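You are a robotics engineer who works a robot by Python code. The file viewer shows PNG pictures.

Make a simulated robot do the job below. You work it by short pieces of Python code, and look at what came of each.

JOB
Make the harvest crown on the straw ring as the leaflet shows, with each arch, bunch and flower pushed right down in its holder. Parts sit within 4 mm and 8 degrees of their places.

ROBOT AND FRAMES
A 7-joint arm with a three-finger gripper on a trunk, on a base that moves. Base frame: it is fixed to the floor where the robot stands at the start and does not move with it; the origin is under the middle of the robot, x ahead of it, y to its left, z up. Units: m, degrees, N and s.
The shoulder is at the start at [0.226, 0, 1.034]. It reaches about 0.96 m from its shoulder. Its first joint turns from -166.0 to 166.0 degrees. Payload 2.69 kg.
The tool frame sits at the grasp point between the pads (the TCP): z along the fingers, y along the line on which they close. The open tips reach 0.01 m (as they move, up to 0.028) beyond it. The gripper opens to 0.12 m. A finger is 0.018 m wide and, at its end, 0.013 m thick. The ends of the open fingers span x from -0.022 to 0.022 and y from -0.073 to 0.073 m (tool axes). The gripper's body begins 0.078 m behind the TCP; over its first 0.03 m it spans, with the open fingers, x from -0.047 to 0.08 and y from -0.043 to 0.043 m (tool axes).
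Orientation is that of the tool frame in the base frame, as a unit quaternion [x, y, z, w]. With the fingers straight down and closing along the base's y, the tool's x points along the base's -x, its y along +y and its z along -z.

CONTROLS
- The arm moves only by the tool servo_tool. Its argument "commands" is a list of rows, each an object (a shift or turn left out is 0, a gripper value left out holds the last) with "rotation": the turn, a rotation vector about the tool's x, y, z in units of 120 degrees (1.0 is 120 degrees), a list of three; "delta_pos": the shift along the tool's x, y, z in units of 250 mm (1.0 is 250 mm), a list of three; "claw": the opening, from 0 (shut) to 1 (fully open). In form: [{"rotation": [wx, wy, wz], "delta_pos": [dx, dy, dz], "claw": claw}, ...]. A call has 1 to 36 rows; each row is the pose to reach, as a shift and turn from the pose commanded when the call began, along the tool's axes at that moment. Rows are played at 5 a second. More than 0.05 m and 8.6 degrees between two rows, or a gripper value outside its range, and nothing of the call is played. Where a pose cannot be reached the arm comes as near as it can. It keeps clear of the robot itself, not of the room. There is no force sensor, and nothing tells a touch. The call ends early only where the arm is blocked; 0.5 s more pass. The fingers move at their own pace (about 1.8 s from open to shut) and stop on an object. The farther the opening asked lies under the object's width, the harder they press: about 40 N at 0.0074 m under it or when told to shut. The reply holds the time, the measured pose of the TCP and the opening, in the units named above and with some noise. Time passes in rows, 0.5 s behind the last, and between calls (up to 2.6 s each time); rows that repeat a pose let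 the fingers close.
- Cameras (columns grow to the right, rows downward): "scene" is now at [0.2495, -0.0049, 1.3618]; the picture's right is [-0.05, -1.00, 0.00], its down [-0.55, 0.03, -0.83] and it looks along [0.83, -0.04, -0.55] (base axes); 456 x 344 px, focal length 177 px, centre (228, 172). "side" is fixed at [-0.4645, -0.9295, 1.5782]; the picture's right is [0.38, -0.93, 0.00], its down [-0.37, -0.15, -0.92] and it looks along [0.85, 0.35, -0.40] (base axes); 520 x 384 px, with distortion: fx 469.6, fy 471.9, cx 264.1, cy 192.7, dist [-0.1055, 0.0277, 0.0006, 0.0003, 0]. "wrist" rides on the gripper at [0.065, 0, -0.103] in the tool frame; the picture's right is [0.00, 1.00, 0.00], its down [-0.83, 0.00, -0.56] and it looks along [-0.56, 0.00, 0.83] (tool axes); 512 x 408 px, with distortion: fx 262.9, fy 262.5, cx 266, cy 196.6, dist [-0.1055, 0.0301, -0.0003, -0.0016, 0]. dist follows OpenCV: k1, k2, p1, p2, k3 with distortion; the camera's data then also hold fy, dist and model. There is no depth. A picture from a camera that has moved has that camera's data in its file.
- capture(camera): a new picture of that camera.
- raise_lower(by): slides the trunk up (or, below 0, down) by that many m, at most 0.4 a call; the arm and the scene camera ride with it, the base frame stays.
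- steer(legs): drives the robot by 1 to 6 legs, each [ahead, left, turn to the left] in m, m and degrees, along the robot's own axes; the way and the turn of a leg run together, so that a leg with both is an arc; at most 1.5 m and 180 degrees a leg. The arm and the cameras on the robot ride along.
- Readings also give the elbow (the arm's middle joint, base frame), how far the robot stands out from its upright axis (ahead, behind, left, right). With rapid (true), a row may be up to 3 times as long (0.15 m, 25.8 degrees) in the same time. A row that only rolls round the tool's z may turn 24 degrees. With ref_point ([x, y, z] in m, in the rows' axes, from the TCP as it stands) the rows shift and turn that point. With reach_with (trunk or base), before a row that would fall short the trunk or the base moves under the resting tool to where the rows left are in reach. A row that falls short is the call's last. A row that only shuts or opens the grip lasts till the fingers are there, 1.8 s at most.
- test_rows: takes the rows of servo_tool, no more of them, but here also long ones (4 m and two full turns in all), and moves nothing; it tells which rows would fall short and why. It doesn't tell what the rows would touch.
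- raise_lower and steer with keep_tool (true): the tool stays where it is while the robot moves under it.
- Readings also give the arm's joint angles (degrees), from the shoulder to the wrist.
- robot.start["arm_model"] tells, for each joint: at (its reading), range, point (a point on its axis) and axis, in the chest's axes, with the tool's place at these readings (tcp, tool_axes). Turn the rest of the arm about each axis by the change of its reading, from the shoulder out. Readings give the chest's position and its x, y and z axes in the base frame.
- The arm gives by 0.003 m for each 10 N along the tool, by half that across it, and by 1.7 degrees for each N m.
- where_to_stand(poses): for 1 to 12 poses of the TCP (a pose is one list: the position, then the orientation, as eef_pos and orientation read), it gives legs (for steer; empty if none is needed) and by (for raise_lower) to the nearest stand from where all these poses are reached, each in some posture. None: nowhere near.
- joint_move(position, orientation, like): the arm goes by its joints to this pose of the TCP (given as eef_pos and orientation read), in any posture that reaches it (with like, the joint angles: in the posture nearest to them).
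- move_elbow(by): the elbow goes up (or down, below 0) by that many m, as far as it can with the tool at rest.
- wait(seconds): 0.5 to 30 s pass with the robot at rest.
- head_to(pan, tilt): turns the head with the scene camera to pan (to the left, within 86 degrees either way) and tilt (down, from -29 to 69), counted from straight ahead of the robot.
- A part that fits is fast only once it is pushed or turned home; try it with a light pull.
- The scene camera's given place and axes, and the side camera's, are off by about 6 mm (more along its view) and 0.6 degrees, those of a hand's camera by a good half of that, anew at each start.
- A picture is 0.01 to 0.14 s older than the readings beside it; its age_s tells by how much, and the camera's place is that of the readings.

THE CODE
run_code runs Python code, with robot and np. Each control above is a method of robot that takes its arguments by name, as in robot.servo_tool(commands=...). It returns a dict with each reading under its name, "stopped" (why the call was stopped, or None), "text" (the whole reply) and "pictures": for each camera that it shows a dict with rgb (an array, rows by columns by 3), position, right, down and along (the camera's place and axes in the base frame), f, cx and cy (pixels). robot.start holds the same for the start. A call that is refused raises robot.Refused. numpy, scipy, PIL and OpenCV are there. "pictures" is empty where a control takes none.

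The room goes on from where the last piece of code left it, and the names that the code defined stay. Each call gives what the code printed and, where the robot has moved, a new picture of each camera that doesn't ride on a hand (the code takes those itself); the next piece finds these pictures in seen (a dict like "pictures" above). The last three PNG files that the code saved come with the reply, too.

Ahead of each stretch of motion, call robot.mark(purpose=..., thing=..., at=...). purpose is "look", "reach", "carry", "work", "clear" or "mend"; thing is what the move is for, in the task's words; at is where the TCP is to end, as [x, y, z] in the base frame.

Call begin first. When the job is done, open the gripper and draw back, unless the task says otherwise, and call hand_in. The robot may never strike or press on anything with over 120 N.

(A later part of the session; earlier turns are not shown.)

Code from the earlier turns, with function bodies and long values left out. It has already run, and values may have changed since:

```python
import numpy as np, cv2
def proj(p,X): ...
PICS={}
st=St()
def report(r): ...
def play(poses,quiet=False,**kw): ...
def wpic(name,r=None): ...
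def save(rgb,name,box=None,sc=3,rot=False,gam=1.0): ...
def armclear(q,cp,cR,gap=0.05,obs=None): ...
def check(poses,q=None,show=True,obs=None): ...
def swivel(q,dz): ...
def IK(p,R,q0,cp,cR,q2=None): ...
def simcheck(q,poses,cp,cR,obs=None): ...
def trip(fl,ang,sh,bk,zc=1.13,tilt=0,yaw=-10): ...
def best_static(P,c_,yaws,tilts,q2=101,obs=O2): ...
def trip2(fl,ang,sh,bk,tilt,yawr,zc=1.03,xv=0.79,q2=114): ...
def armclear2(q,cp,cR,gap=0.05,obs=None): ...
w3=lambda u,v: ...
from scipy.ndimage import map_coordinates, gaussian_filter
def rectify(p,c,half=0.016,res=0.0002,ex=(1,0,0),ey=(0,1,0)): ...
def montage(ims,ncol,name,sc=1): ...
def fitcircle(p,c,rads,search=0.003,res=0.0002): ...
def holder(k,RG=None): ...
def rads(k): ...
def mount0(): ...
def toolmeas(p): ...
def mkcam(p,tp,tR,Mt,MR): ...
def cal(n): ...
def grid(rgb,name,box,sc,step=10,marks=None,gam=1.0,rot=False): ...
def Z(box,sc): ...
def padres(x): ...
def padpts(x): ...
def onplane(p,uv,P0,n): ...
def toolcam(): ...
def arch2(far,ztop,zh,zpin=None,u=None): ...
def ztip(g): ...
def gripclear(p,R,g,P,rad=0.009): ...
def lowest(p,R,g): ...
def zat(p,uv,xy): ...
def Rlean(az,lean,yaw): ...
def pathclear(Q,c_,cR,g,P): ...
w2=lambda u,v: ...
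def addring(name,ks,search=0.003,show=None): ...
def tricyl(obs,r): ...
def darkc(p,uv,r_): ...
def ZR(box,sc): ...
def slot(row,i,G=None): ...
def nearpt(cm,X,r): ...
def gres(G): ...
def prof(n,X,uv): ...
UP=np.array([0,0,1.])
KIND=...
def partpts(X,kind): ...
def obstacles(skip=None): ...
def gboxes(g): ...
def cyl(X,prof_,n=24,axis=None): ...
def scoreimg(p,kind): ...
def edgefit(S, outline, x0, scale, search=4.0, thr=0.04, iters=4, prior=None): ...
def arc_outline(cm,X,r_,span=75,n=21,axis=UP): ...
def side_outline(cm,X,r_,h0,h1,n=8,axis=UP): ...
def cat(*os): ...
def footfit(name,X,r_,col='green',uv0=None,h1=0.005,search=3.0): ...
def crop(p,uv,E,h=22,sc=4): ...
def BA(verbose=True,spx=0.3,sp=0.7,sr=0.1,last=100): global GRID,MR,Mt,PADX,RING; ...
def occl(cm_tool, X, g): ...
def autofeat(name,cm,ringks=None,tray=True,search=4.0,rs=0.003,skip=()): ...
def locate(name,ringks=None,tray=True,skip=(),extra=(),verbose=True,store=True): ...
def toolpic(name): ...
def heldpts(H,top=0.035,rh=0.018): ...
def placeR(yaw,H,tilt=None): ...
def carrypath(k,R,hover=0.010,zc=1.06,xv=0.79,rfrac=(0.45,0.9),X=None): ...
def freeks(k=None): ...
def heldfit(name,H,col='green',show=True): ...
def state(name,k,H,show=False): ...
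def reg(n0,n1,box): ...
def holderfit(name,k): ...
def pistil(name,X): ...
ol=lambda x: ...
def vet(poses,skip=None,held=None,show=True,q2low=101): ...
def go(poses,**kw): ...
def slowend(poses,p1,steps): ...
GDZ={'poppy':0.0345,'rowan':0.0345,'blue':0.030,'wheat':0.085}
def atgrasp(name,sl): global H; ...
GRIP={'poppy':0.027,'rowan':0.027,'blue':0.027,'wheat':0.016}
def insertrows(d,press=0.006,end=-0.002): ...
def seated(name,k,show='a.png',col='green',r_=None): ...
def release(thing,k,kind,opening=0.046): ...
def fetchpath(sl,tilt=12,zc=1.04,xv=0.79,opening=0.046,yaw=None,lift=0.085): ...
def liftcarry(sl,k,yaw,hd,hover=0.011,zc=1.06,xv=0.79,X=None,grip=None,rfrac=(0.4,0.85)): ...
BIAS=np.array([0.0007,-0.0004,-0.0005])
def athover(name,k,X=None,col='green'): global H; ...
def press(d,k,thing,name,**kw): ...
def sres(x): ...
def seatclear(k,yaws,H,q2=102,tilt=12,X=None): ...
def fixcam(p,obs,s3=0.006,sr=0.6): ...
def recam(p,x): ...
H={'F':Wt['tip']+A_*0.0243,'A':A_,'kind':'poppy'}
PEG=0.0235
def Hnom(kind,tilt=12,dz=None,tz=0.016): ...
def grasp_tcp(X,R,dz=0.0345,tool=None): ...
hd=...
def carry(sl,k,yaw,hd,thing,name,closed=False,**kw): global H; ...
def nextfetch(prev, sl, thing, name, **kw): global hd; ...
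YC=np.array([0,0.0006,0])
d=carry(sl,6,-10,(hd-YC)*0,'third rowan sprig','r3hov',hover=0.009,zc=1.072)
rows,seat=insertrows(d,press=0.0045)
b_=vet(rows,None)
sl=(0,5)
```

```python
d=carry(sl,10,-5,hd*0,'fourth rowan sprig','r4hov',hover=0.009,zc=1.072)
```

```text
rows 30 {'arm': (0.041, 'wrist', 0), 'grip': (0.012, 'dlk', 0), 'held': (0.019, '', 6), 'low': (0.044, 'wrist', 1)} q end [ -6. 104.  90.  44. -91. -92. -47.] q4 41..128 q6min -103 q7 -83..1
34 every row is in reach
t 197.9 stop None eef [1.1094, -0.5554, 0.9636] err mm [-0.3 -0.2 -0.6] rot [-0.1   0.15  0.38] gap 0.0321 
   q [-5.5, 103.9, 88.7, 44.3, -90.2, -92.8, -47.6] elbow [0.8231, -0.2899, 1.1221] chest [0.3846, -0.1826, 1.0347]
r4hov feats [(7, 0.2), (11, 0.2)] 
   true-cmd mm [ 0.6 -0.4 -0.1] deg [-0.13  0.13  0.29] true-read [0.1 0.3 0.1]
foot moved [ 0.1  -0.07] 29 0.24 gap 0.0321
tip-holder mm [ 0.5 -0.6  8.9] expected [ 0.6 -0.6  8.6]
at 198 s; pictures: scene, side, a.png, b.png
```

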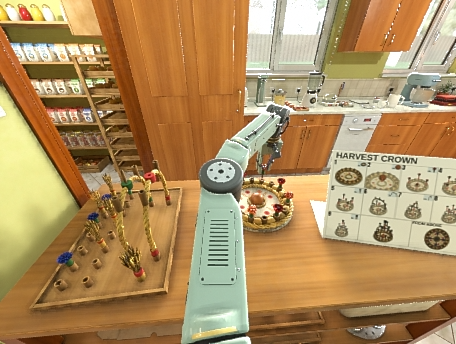

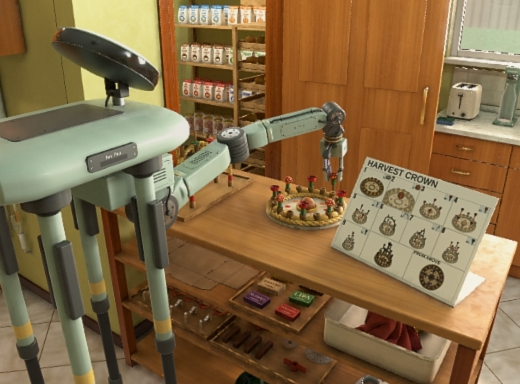

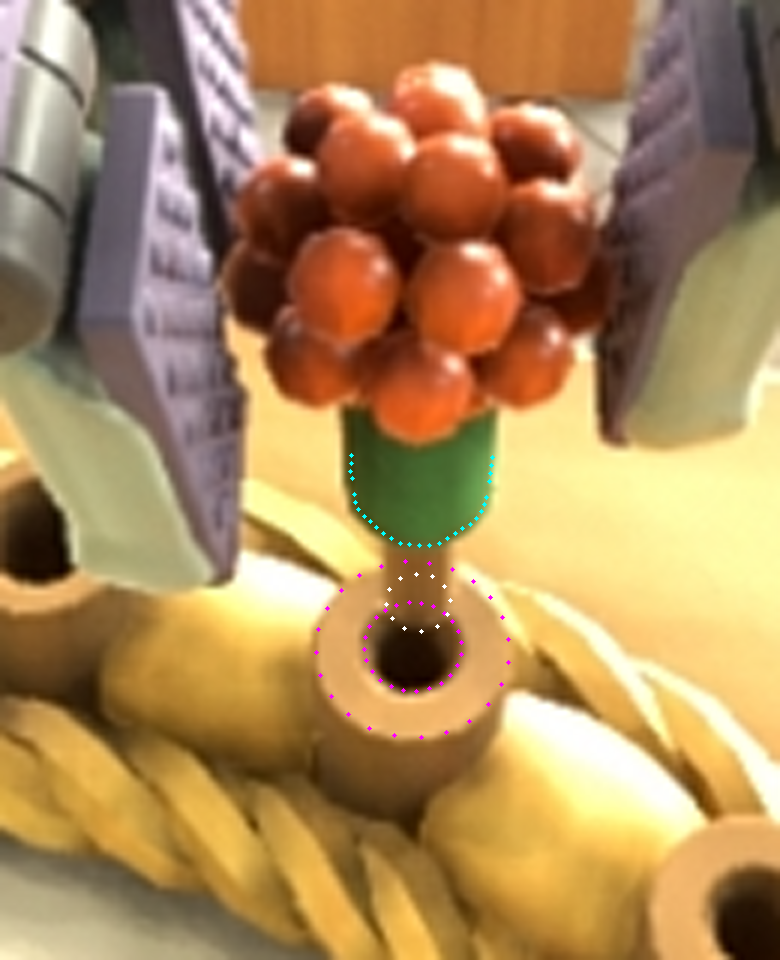

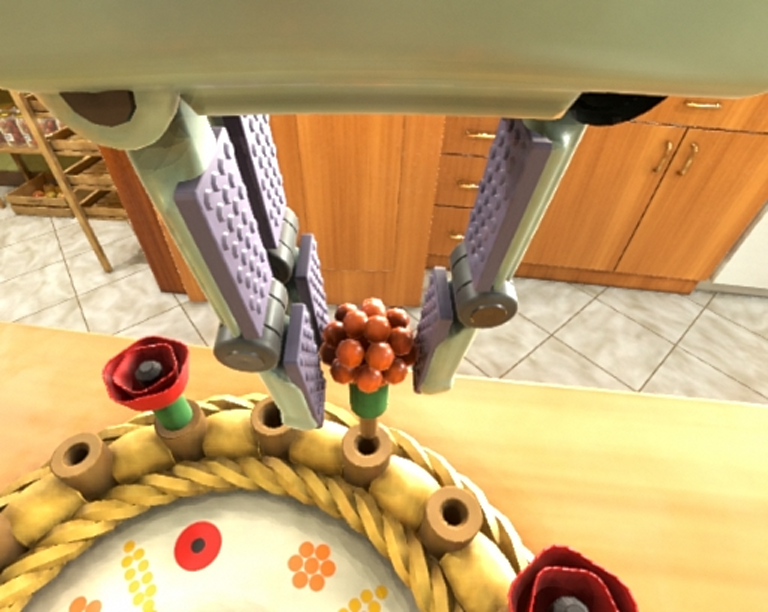

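```python
seat=press(d,10,'fourth rowan sprig','r4pr')
save(PICS['r2at']['rgb'],'b.png',None,2,rot=True)
save(PICS['r1at']['rgb'],'c.png',None,2,rot=True)
```

```text
r4pr n 2 true-cmd [1.  0.2 2. ] foot by hand [0.4 0.5 0.4] foot seen at seat height [-0.   0.6] 29 0.2 gap 0.0321
at 200 s; pictures: scene, side, a.png, b.png, c.png
```

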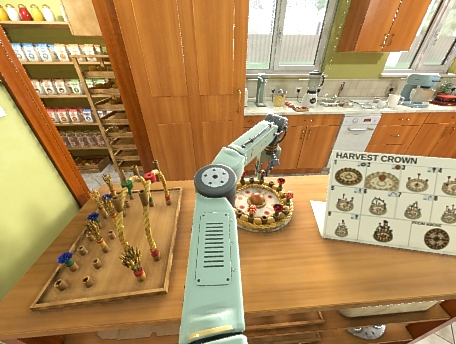

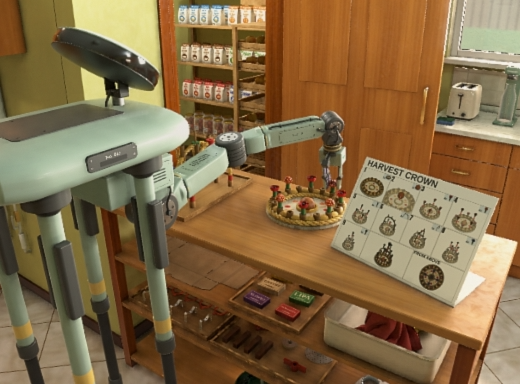

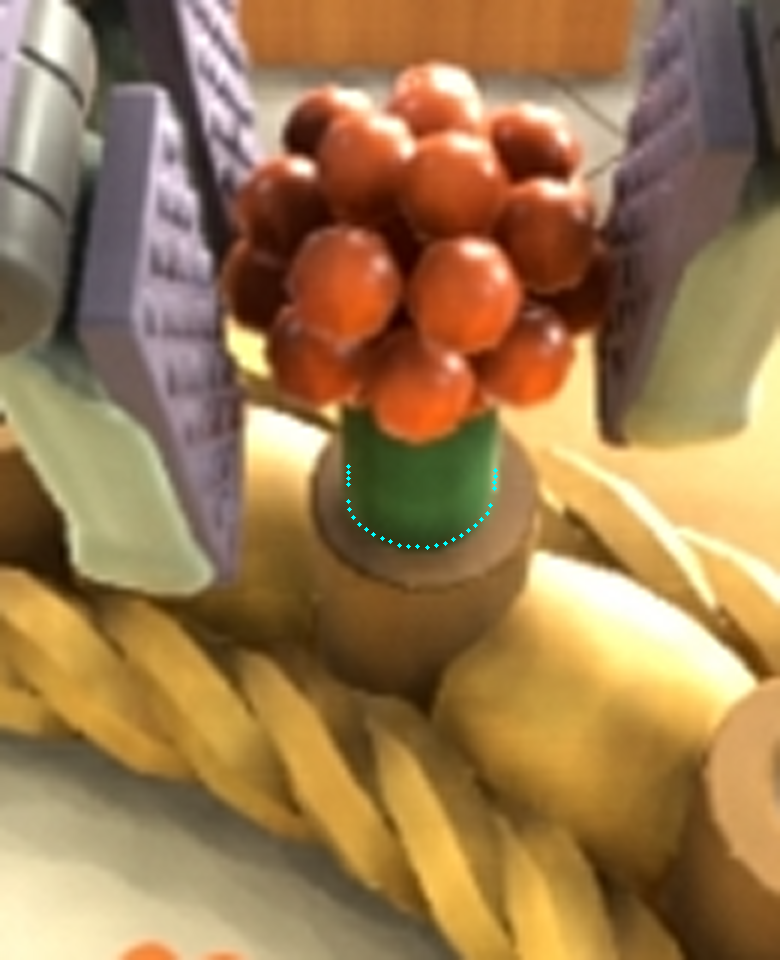

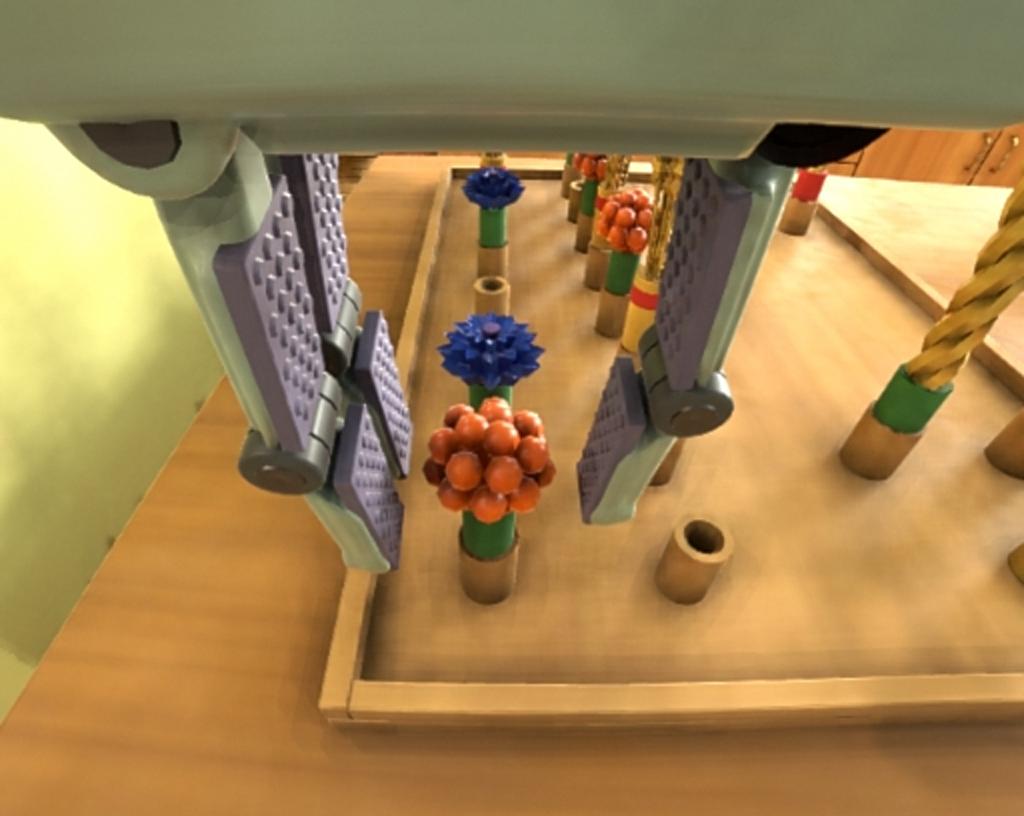

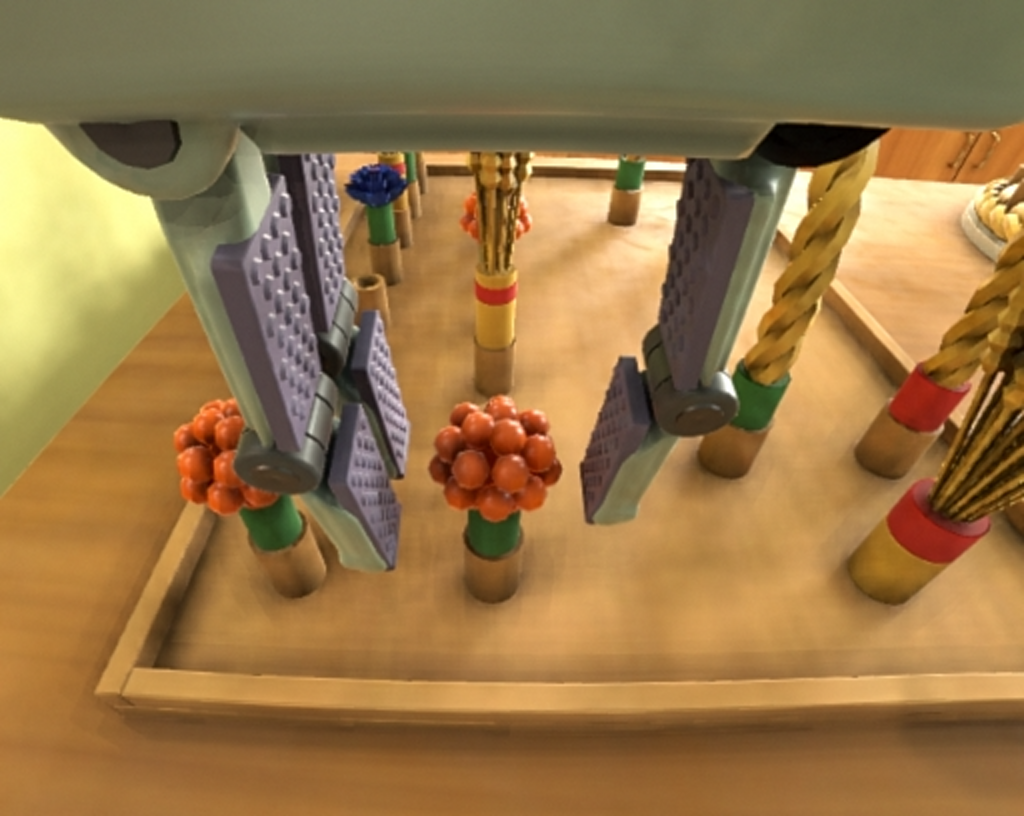

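```python
cm=cal('r1at');X=slot(0,2);RW=0.0075
dirc=np.r_[cm['position'][:2]-X[:2],0];dirc/=np.linalg.norm(dirc)
zs=np.arange(-0.004,0.036,0.001);uv=proj(cm,X+RW*dirc+zs[:,None]*UP)
for z,u in zip(zs,uv): print(round(z*1000),[int(map_coordinates(cm['rgb'][...,k].astype(float),[[u[1]],[u[0]]],order=1)[0]) for k in range(3)],end='; ')
grid(cm['rgb'],'a.png',(234,200,294,335),8,marks=[proj(cm,cyl(X,[(RW,0),(RW,0.031)]))],rot=True)
cm=cal('r3at');grid(cm['rgb'],'b.png',(186,0,336,100),7,marks=[proj(cm,cyl(X,[(RW,0),(RW,0.031)]))],rot=True)
```

```text
-4 [138, 88, 40]; -3 [138, 90, 42]; -2 [131, 86, 37]; -1 [125, 81, 28]; 0 [139, 93, 34]; 1 [153, 103, 36]; 2 [159, 106, 34]; 3 [159, 106, 32]; 4 [161, 108, 33]; 5 [162, 108, 32]; 6 [163, 109, 32]; 7 [167, 111, 34]; 8 [167, 111, 33]; 9 [167, 111, 33]; 10 [167, 111, 33]; 11 [168, 112, 33]; 12 [168, 113, 34]; 13 [169, 114, 34]; 14 [170, 114, 33]; 15 [171, 113, 33]; 16 [172, 114, 34]; 17 [172, 115, 34]; 18 [174, 117, 34]; 19 [176, 118, 36]; 20 [180, 116, 42]; 21 [161, 79, 25]; 22 [155, 49, 18]; 23 [162, 40, 22]; 24 [166, 39, 25]; 25 [165, 38, 24]; 26 [164, 37, 22]; 27 [164, 42, 18]; 28 [174, 68, 25]; 29 [182, 101, 36]; 30 [174, 109, 32]; 31 [171, 113, 32]; 32 [172, 114, 34]; 33 [176, 121, 42]; 34 [167, 117, 44]; 35 [149, 105, 39];
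at 200 s; pictures: a.png, b.png
```

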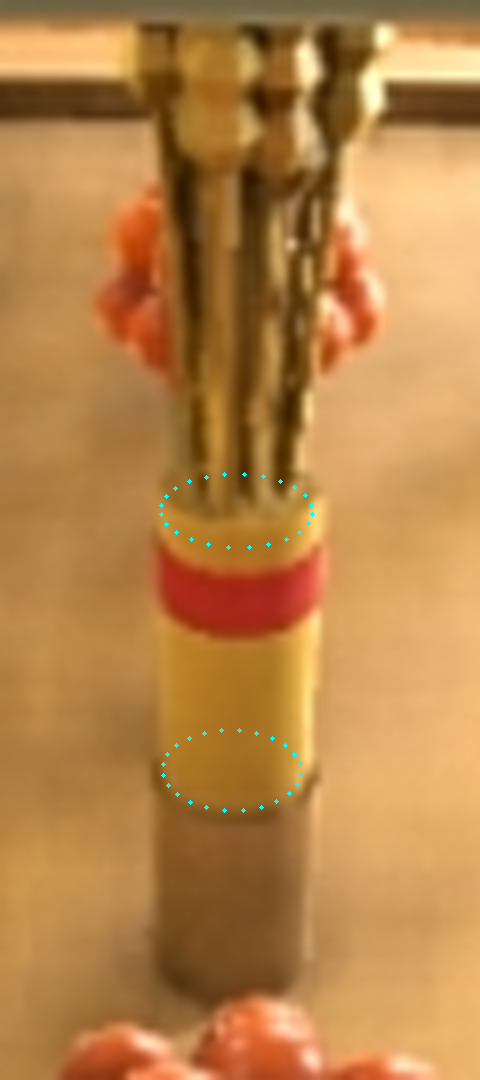

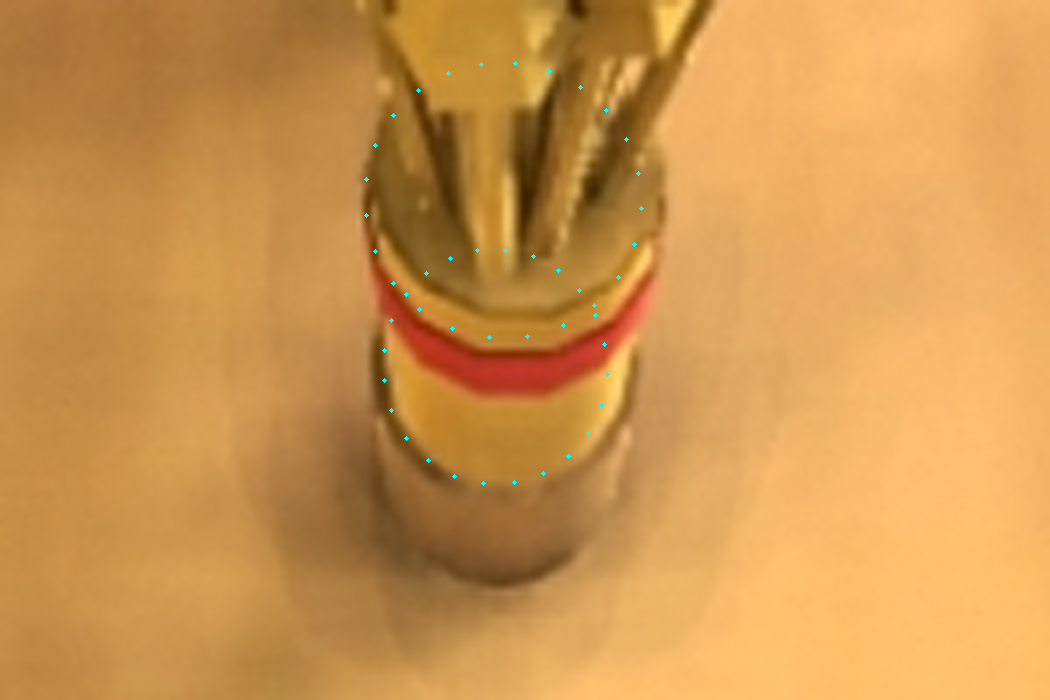

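```python
RW=0.0080;ZB=0.021
def perp(A):
    e1=np.cross([0,1,0],A);e1/=np.linalg.norm(e1);return e1,np.cross(A,e1)
def bandfit(cm,F,A,search=4.0):
    e1,e2=perp(A);B=F+ZB*A
    ol=lambda x:cat(arc_outline(cm,B+x[0]*e1+x[1]*e2,RW,axis=A,span=70),side_outline(cm,B+x[0]*e1+x[1]*e2,RW,0.001,0.006,4,axis=A))
    x,E,med=edgefit(scoreimg(cm,'red'),ol,np.zeros(2),1e-3,search=search);return B+x[0]*e1+x[1]*e2,E,med
_atgrasp0=atgrasp
def atgrasp(name,sl):
    global H
    if KIND[sl]!='wheat': return _atgrasp0(name,sl)
    p=wpic(name);cm=locate(name);T=cm['tool'];X=slot(*sl)
    B,E,med=bandfit(cm,X,UP);print('band vs slot',((B-X)*1000).round(1),len(E),round(med,2))
    if len(E)>18 and med<0.45 and np.linalg.norm((B-X)[:2])<0.003: X=B-ZB*UP
    H={'F':T[1].inv().apply(X-T[0]),'A':T[1].inv().apply(UP),'kind':'wheat'};hd=H['F']+GDZ['wheat']*H['A'];print('head in tool',(hd*1000).round(1))
    grid(p['rgb'],'a.png',(146,20,386,260),4,marks=[E,(proj(cm,cyl(X,[(0.011,GDZ['wheat']),(RW,0)])),(255,255,255))],rot=True);return hd
sl=(0,2);nextfetch(('fourth rowan sprig',10,'rowan'),sl,'first wheat bunch','w1at',opening=0.042,zc=1.045,tilt=14)
```

```text
rows 27 {'arm': (0.048, 'wrist', 26), 'grip': (0.038, 'dtip', 0), 'low': (0.075, 'upper', 4)} q end [-96.  91.  67. 101. -93. -99.  -9.] q4 44..133 q6min -108 q7 -85..-9
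t 206.5 stop None eef [0.9385, 0.0623, 0.9704] err mm [ 0.1  0.1 -0.3] rot [-0.38 -0.03  0.08] gap 0.0421 
   q [-99.6, 99.9, 74.0, 100.4, -101.4, -89.7, -7.9] elbow [0.5405, 0.1441, 1.1041] chest [0.3847, -0.1826, 1.0342]
w1at feats [((1, 1), 0.1)] 
   true-cmd mm [ 0.1 -0.  -0.8] deg [-0.43  0.06  0.01] true-read [-0.1  0.2  0. ]
band vs slot [ 0.2 -1.  21. ] 29 0.08
head in tool [-0.4 -0.8 12.3]
at 206 s; pictures: scene, side, a.png
```

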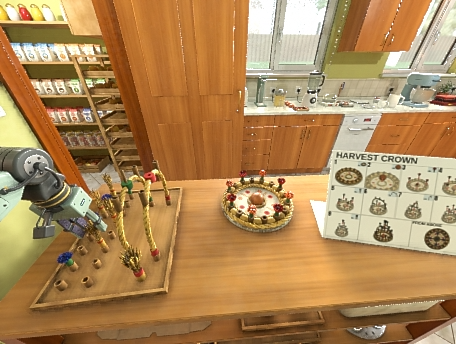

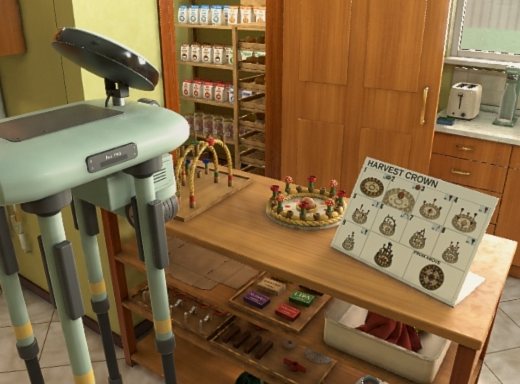

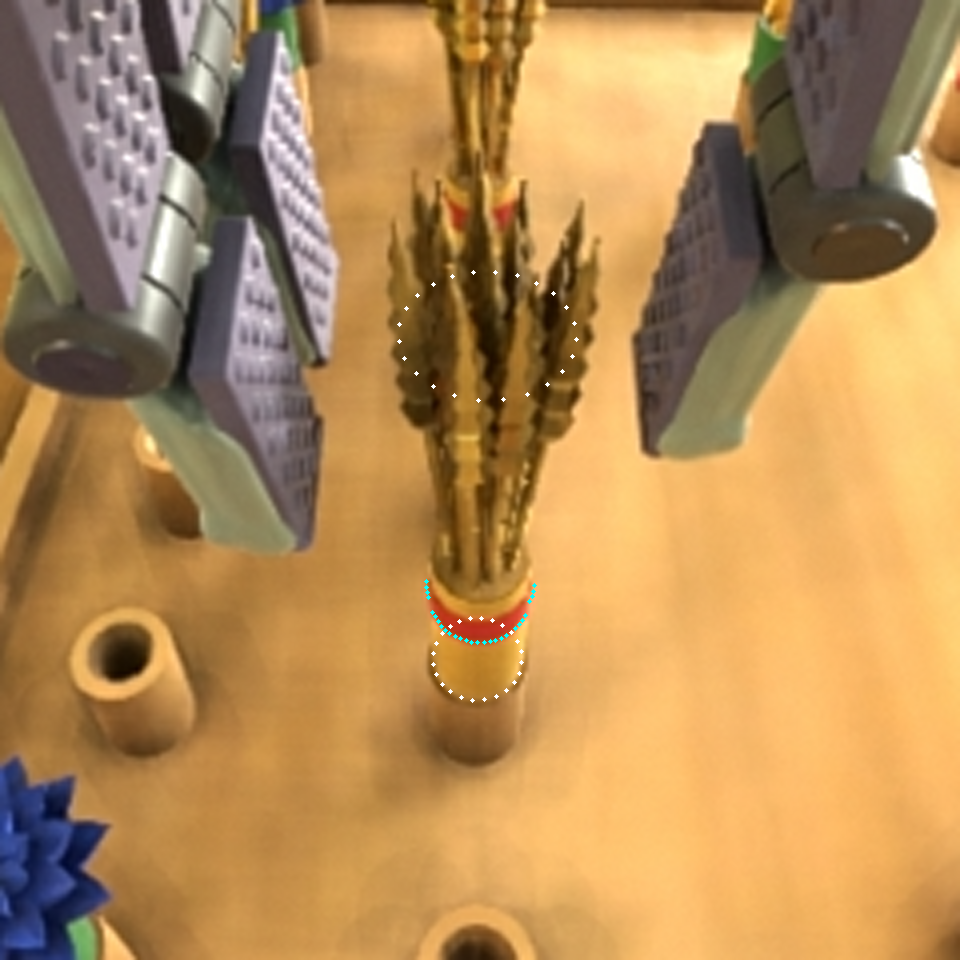

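```python
robot.mark(purpose='carry',thing='first wheat bunch',at=[float(x) for x in holder(7)+[0,0,0.098]])
r=play([(st.p,st.R,0.018/0.12)])
p=wpic('w1cl');cu=toolpic('w1cl');B,E1,med=bandfit(cu,H['F'],H['A']);print((B-H['F']-ZB*H['A'])*1000,len(E1),med)
grid(p['rgb'],'a.png',(146,20,386,260),4,marks=[E1],rot=True)
```

```text
t 207.4 stop None eef [0.9381, 0.0626, 0.9702] err mm [-0.3  0.4 -0.5] rot [-0.38 -0.03  0.08] gap 0.0283 
   q [-99.6, 99.9, 74.0, 100.4, -101.4, -89.7, -7.9] elbow [0.5386, 0.1458, 1.1047] chest [0.3847, -0.1826, 1.0342]
[-0.4804 -0.0192  0.1201] 29 0.08835953984913358
at 207 s; pictures: scene, side, a.png
```

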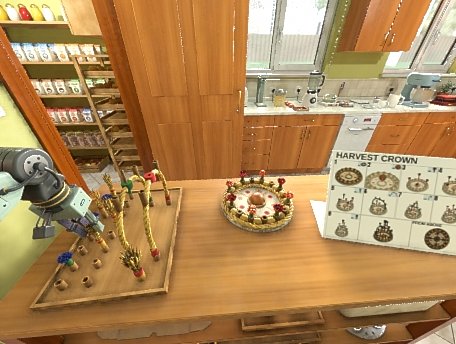

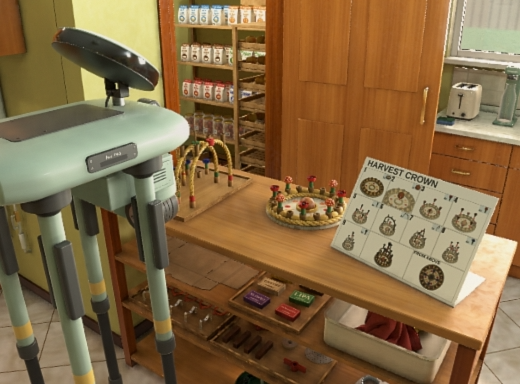

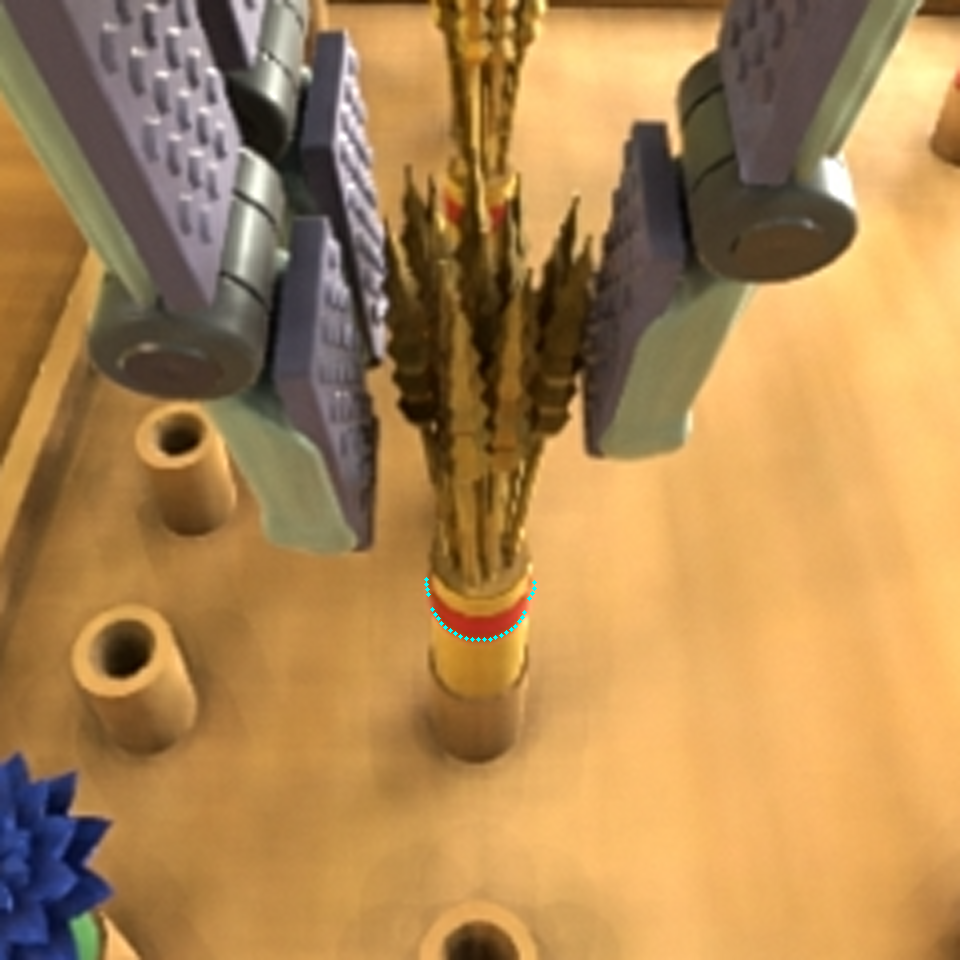

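```python
GRIP['wheat']=0.023
_athover0=athover
def athover(name,k,X=None,col='green'):
    global H
    if H['kind']!='wheat': return _athover0(name,k,X,col)
    p=wpic(name);cm=locate(name,freeks(k),tray=False);T=cm['tool'];X=holder(k);cu=toolpic(name)
    B,E1,med=bandfit(cu,H['F'],H['A'],search=6);G=H['F']+GDZ['wheat']*H['A'];G[1]=YC[1]
    A1=(G-B)/np.linalg.norm(G-B);H['F1']=B-ZB*A1;H['A1']=A1;H['B']=B
    print('band moved',((B-H['F']-ZB*H['A'])*1000).round(2),len(E1),round(med,2),'axis in base',np.degrees(T[1].apply(A1)[:2]).round(1),'gap',st.r['finger_gap'])
    tip=T[0]+T[1].apply(H['F1']-PEG*A1);d=tip-X;err=T[0]-st.p;d2=d-0.5*(err-BIAS);print('tip-holder mm',(d*1000).round(1),'expected',(d2*1000).round(1))
    grid(p['rgb'],'a.png',(226,20,316,130),10,marks=[E1,(proj(cm,cyl(X,[(0.0109,0),(0.0055,0)])),(255,0,255)),(proj(cm,cyl(tip,[(0.0025,0)],12)),(255,255,255)),(proj(cu,cyl(H['F1'],[(RW,0)],axis=A1)),(0,0,255))],rot=True)
    save(p['rgb'],'b.png',None,1.5,rot=True);return d2
_seated0=seated
def seated(name,k,**kw):
    if H['kind']!='wheat': return _seated0(name,k,**kw)
    p=wpic(name);cm=locate(name,freeks(k),tray=False,verbose=False);T=cm['tool'];f=T[0]+T[1].apply(H['F1'])-holder(k)
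    B,E,med=bandfit(cm,holder(k),UP)
    print(name,'n',len(cm['F']),'true-cmd',((T[0]-st.p)*1000).round(1),'foot by hand',(f*1000).round(1),'band seen at seat height',((B-holder(k))*1000)[:2].round(1),len(E),round(med,2),'gap',st.r['finger_gap'])
    return grid(p['rgb'],'a.png',(226,20,316,130),10,marks=[E,(proj(cm,cyl(holder(k),[(0.0109,0),(RW,0)])),(255,0,255))],rot=True)
a3,H1,hp=liftcarry(sl,7,-10,hd*0,hover=0.009,zc=1.07);vet(a3[5:],sl,heldpts(H1,0.085,0.015))
rows=[(hp-[0,0,0.037],a3[-1][1],a3[-1][2])];vet(a3[5:]+rows,sl)
d=carry(sl,7,-10,hd,'first wheat bunch','w1hov',closed=True,hover=0.009,zc=1.07)
```

```text
rows 22 {'arm': (0.043, 'elbow', 21), 'grip': (0.047, 'slk', 0), 'low': (0.031, 'fore', 21), 'held': (0.022, '', 21)} q end [-28. 107.  82.  65. -93. -94. -42.] q4 62..123 q6min -103 q7 -69..-6
rows 23 {'arm': (0.031, 'elbow', 22), 'grip': (0.018, 'dtip', 22), 'low': (0.022, 'fore', 22)} q end [-30. 104.  83.  69. -92. -91. -44.] q4 62..123 q6min -103 q7 -69..-6
rows 23 {'arm': (0.043, 'elbow', 22), 'grip': (0.047, 'slk', 1), 'low': (0.031, 'fore', 22), 'held': (0.022, '', 22)} q end [-28. 107.  82.  65. -93. -94. -42.] q4 62..123 q6min -103 q7 -69..-6
25 every row is in reach
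t 213.5 stop None eef [1.1121, -0.4207, 1.0123] err mm [ 0.3  0.2 -3. ] rot [-0.07  0.03 -0.  ] gap 0.0283 
   q [-28.6, 107.0, 81.7, 65.7, -93.3, -93.6, -42.1] elbow [0.8223, -0.1517, 1.1436] chest [0.385, -0.1829, 1.0362]
w1hov feats [(9, 0.1), (11, 0.2)] 
   true-cmd mm [ 0.6 -0.5 -2.1] deg [-0.14  0.09 -0.02] true-read [-0.2 -0.3  0.5]
band moved [-0.56  0.04  0.14] 29 0.14 axis in base [-0.2  1.5] gap 0.0283
tip-holder mm [ 1.2 -1.9  7. ] expected [ 1.3 -1.8  7.7]
at 214 s; pictures: scene, side, a.png, b.png
```

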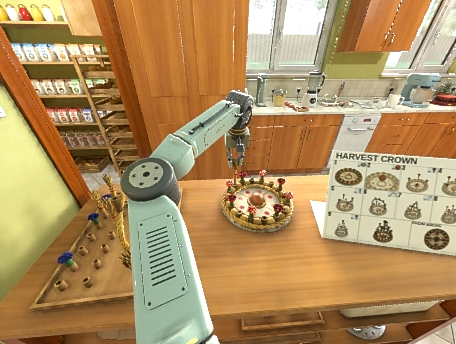

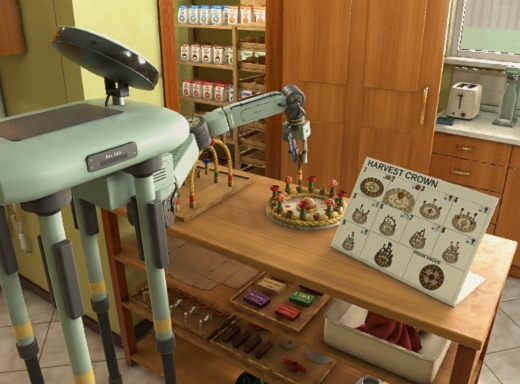

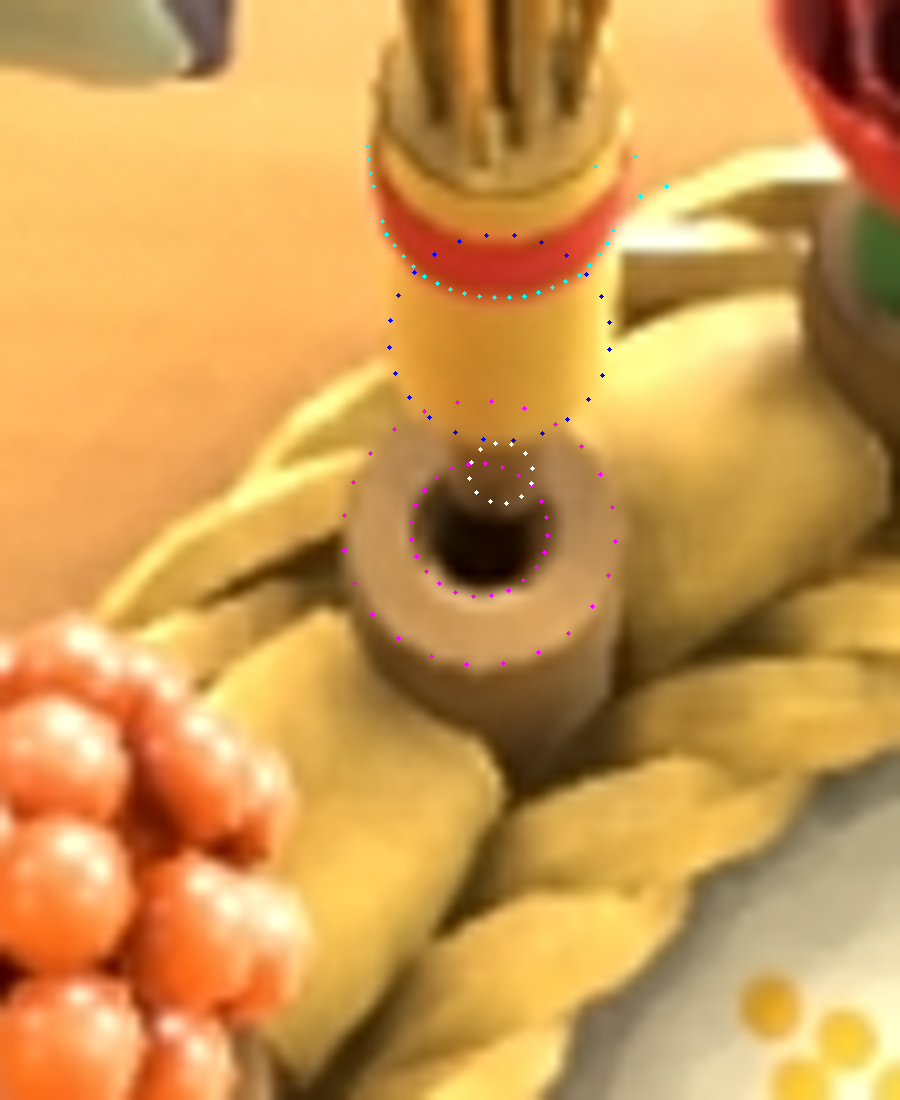

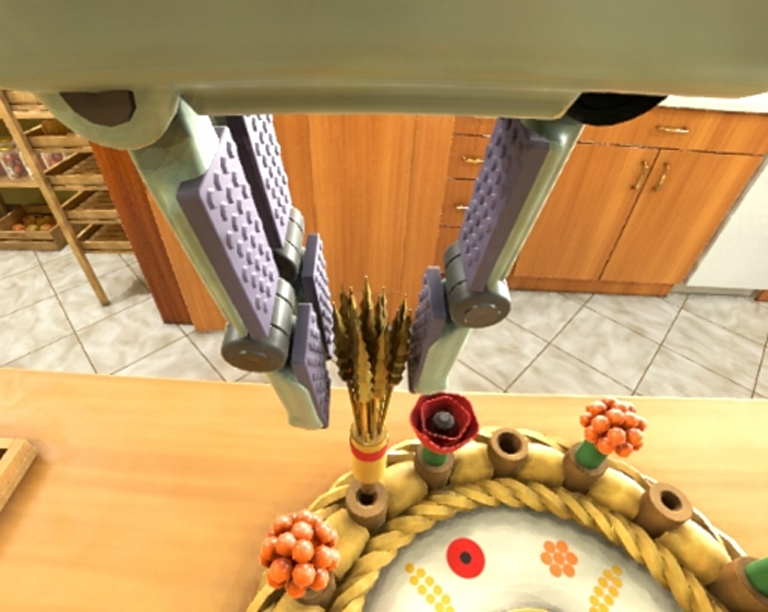

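```python
d=d+[0,0.0005,0]
seat=press(d,7,'first wheat bunch','w1pr')
```

```text
w1pr n 2 true-cmd [1.  0.3 0.9] foot by hand [0.8 0.7 0.2] band seen at seat height [0.4 0.9] 29 0.13 gap 0.0283
at 216 s; pictures: scene, side, a.png
```

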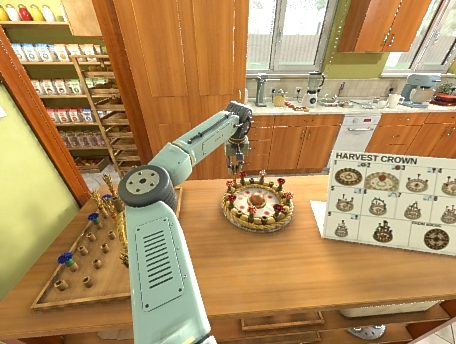

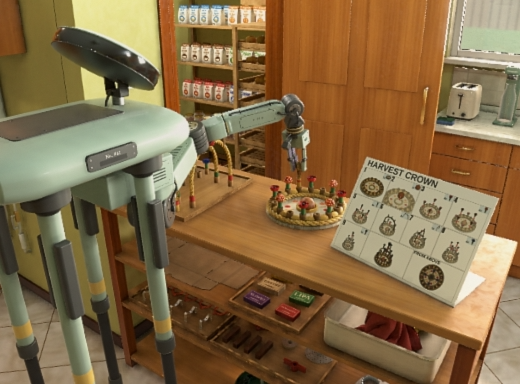

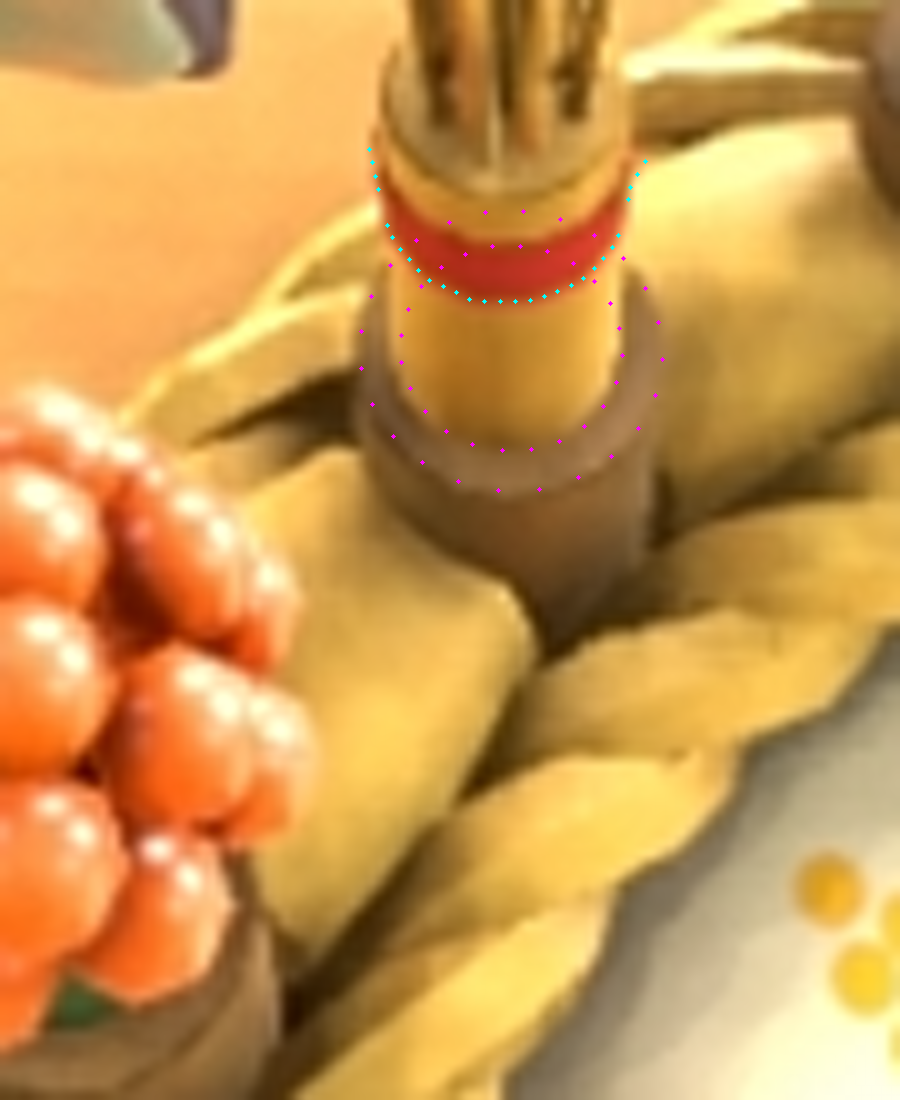

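```python
sl=(0,4);nextfetch(('first wheat bunch',7,'wheat',0.042),sl,'second wheat bunch','w2at',opening=0.042,zc=1.05,tilt=14,lift=0.07)
```

```text
rows 26 {'arm': (0.033, 'wrist', 25), 'grip': (0.027, 'dtip', 23), 'low': (0.025, 'elbow', 3)} q end [-82.  94.  71.  83. -91. -96.  -6.] q4 67..132 q6min -108 q7 -74..-5
t 222.3 stop None eef [1.0364, 0.0441, 0.9698] err mm [-0.7 -2.  -0.9] rot [-0.02  0.18  0.13] gap 0.0421 
   q [-83.3, 100.1, 76.9, 83.0, -97.3, -90.3, -6.2] elbow [0.6383, 0.112, 1.1041] chest [0.3865, -0.1823, 1.0337]
w2at feats [((0, 7), 1.1), ((1, 4), 0.3), ('rF', 0.2)] 
   true-cmd mm [-0.6 -1.2 -2. ] deg [-0.05  0.25  0.13] true-read [-0.2  0.1 -0.6]
band vs slot [ 0.3 -0.5 21. ] 28 0.08
head in tool [-1.3  0.8 11.3]
at 222 s; pictures: scene, side, a.png
```

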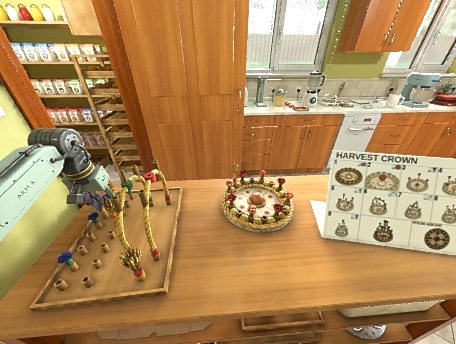

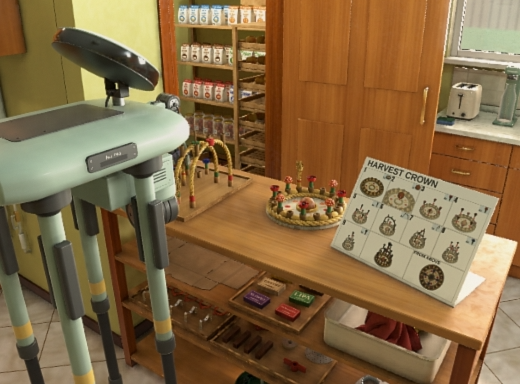

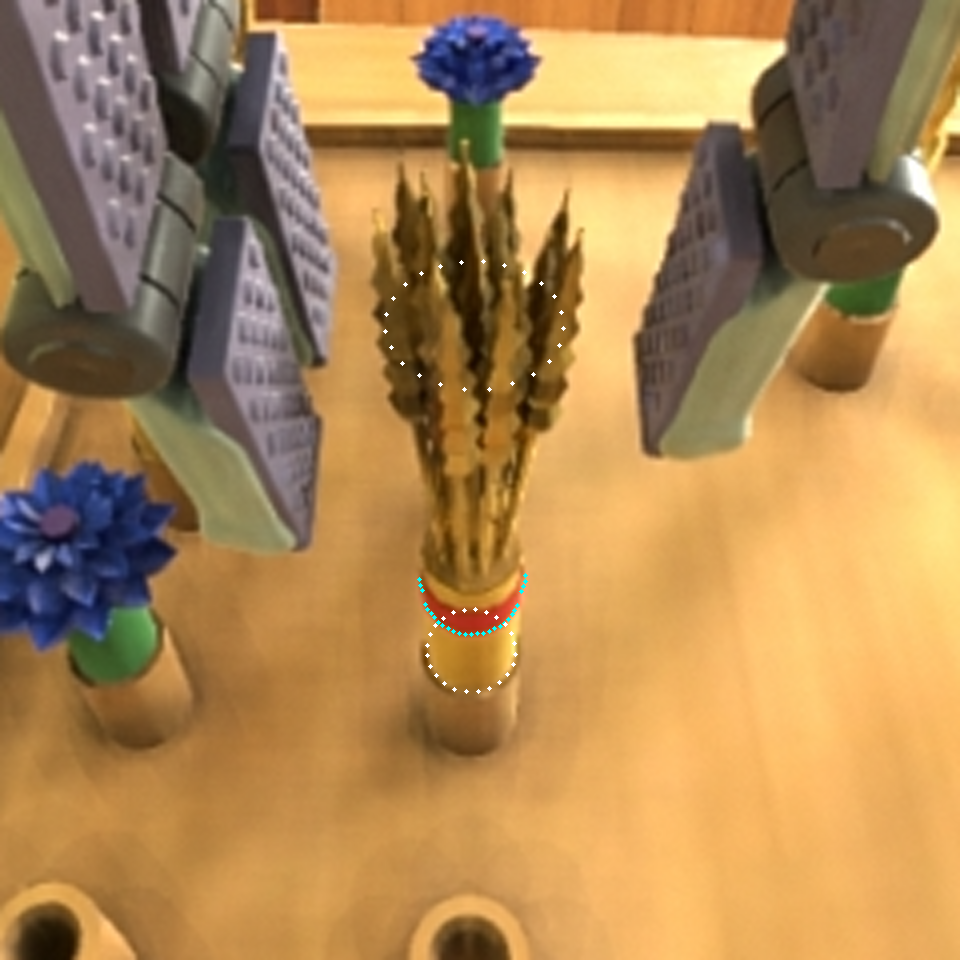

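```python
BIAS=np.array([0.0006,-0.0002,-0.0008])
d=carry(sl,3,-10,hd*0,'second wheat bunch','w2hov',hover=0.010,zc=1.07)
```

```text
rows 22 {'arm': (0.043, 'wrist', 0), 'grip': (0.036, 'dtip', 0), 'low': (0.041, 'elbow', 19), 'held': (0.022, '', 21)} q end [ -49.  113.   74.  106. -104.  -92.  -65.] q4 70..123 q6min -106 q7 -65..-1
26 every row is in reach
t 228.6 stop None eef [0.946, -0.3865, 1.0163] err mm [0.9 0.8 1.2] rot [-0.21 -0.06  0.03] gap 0.0283 
   q [-48.2, 109.3, 72.5, 106.1, -101.3, -94.4, -65.0] elbow [0.7769, -0.0433, 1.1656] chest [0.3853, -0.1825, 1.0352]
w2hov feats [(1, 0.4), (11, 0.1), (13, 0.4), (15, 0.6)] 
   true-cmd mm [0.7 0.1 1.3] deg [-0.24 -0.02  0.06] true-read [-0.8 -0.2  0.2]
band moved [ 0.52 -0.84 -0.13] 26 0.11 axis in base [0.6 0.7] gap 0.0283
tip-holder mm [-0.3 -1.5 11.3] expected [-0.4 -1.7 10.3]
at 229 s; pictures: scene, side, a.png, b.png
```

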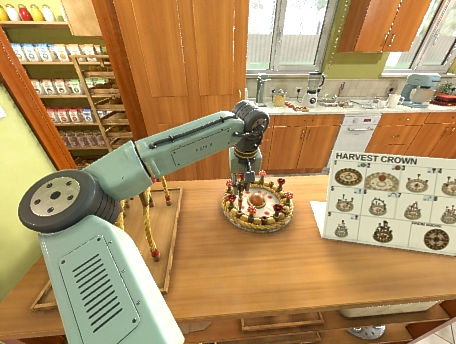

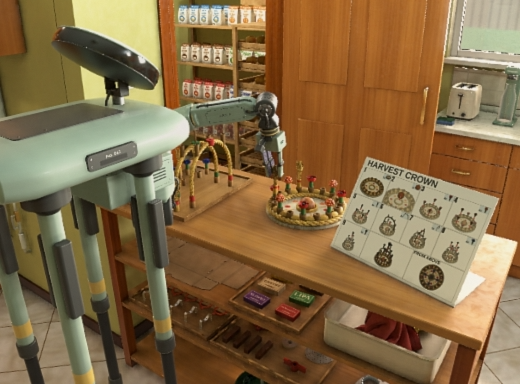

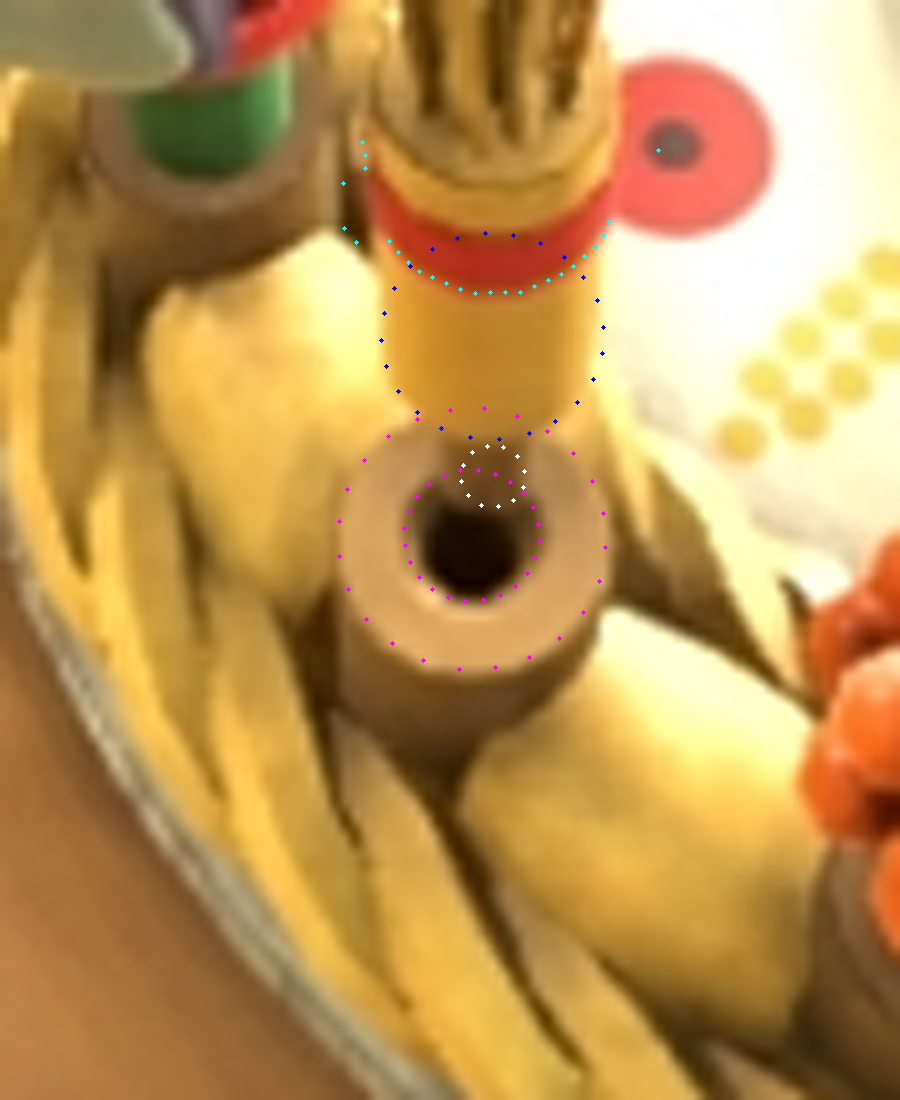

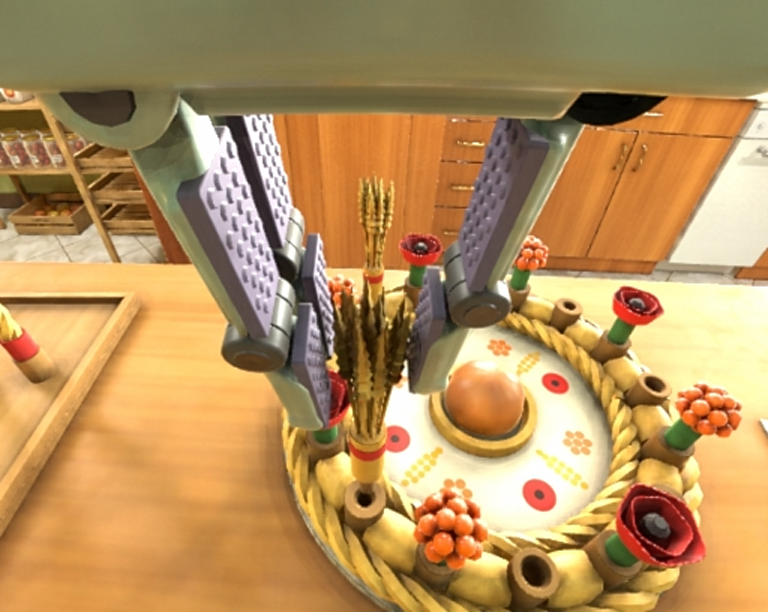

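```python
d=d+[0.0003,0.0006,0.0005]
seat=press(d,3,'second wheat bunch','w2pr')
```

```text
w2pr n 4 true-cmd [0.5 0.3 4. ] foot by hand [0.3 0.  1.3] band seen at seat height [0.5 0.2] 29 0.09 gap 0.0283
at 231 s; pictures: scene, side, a.png
```

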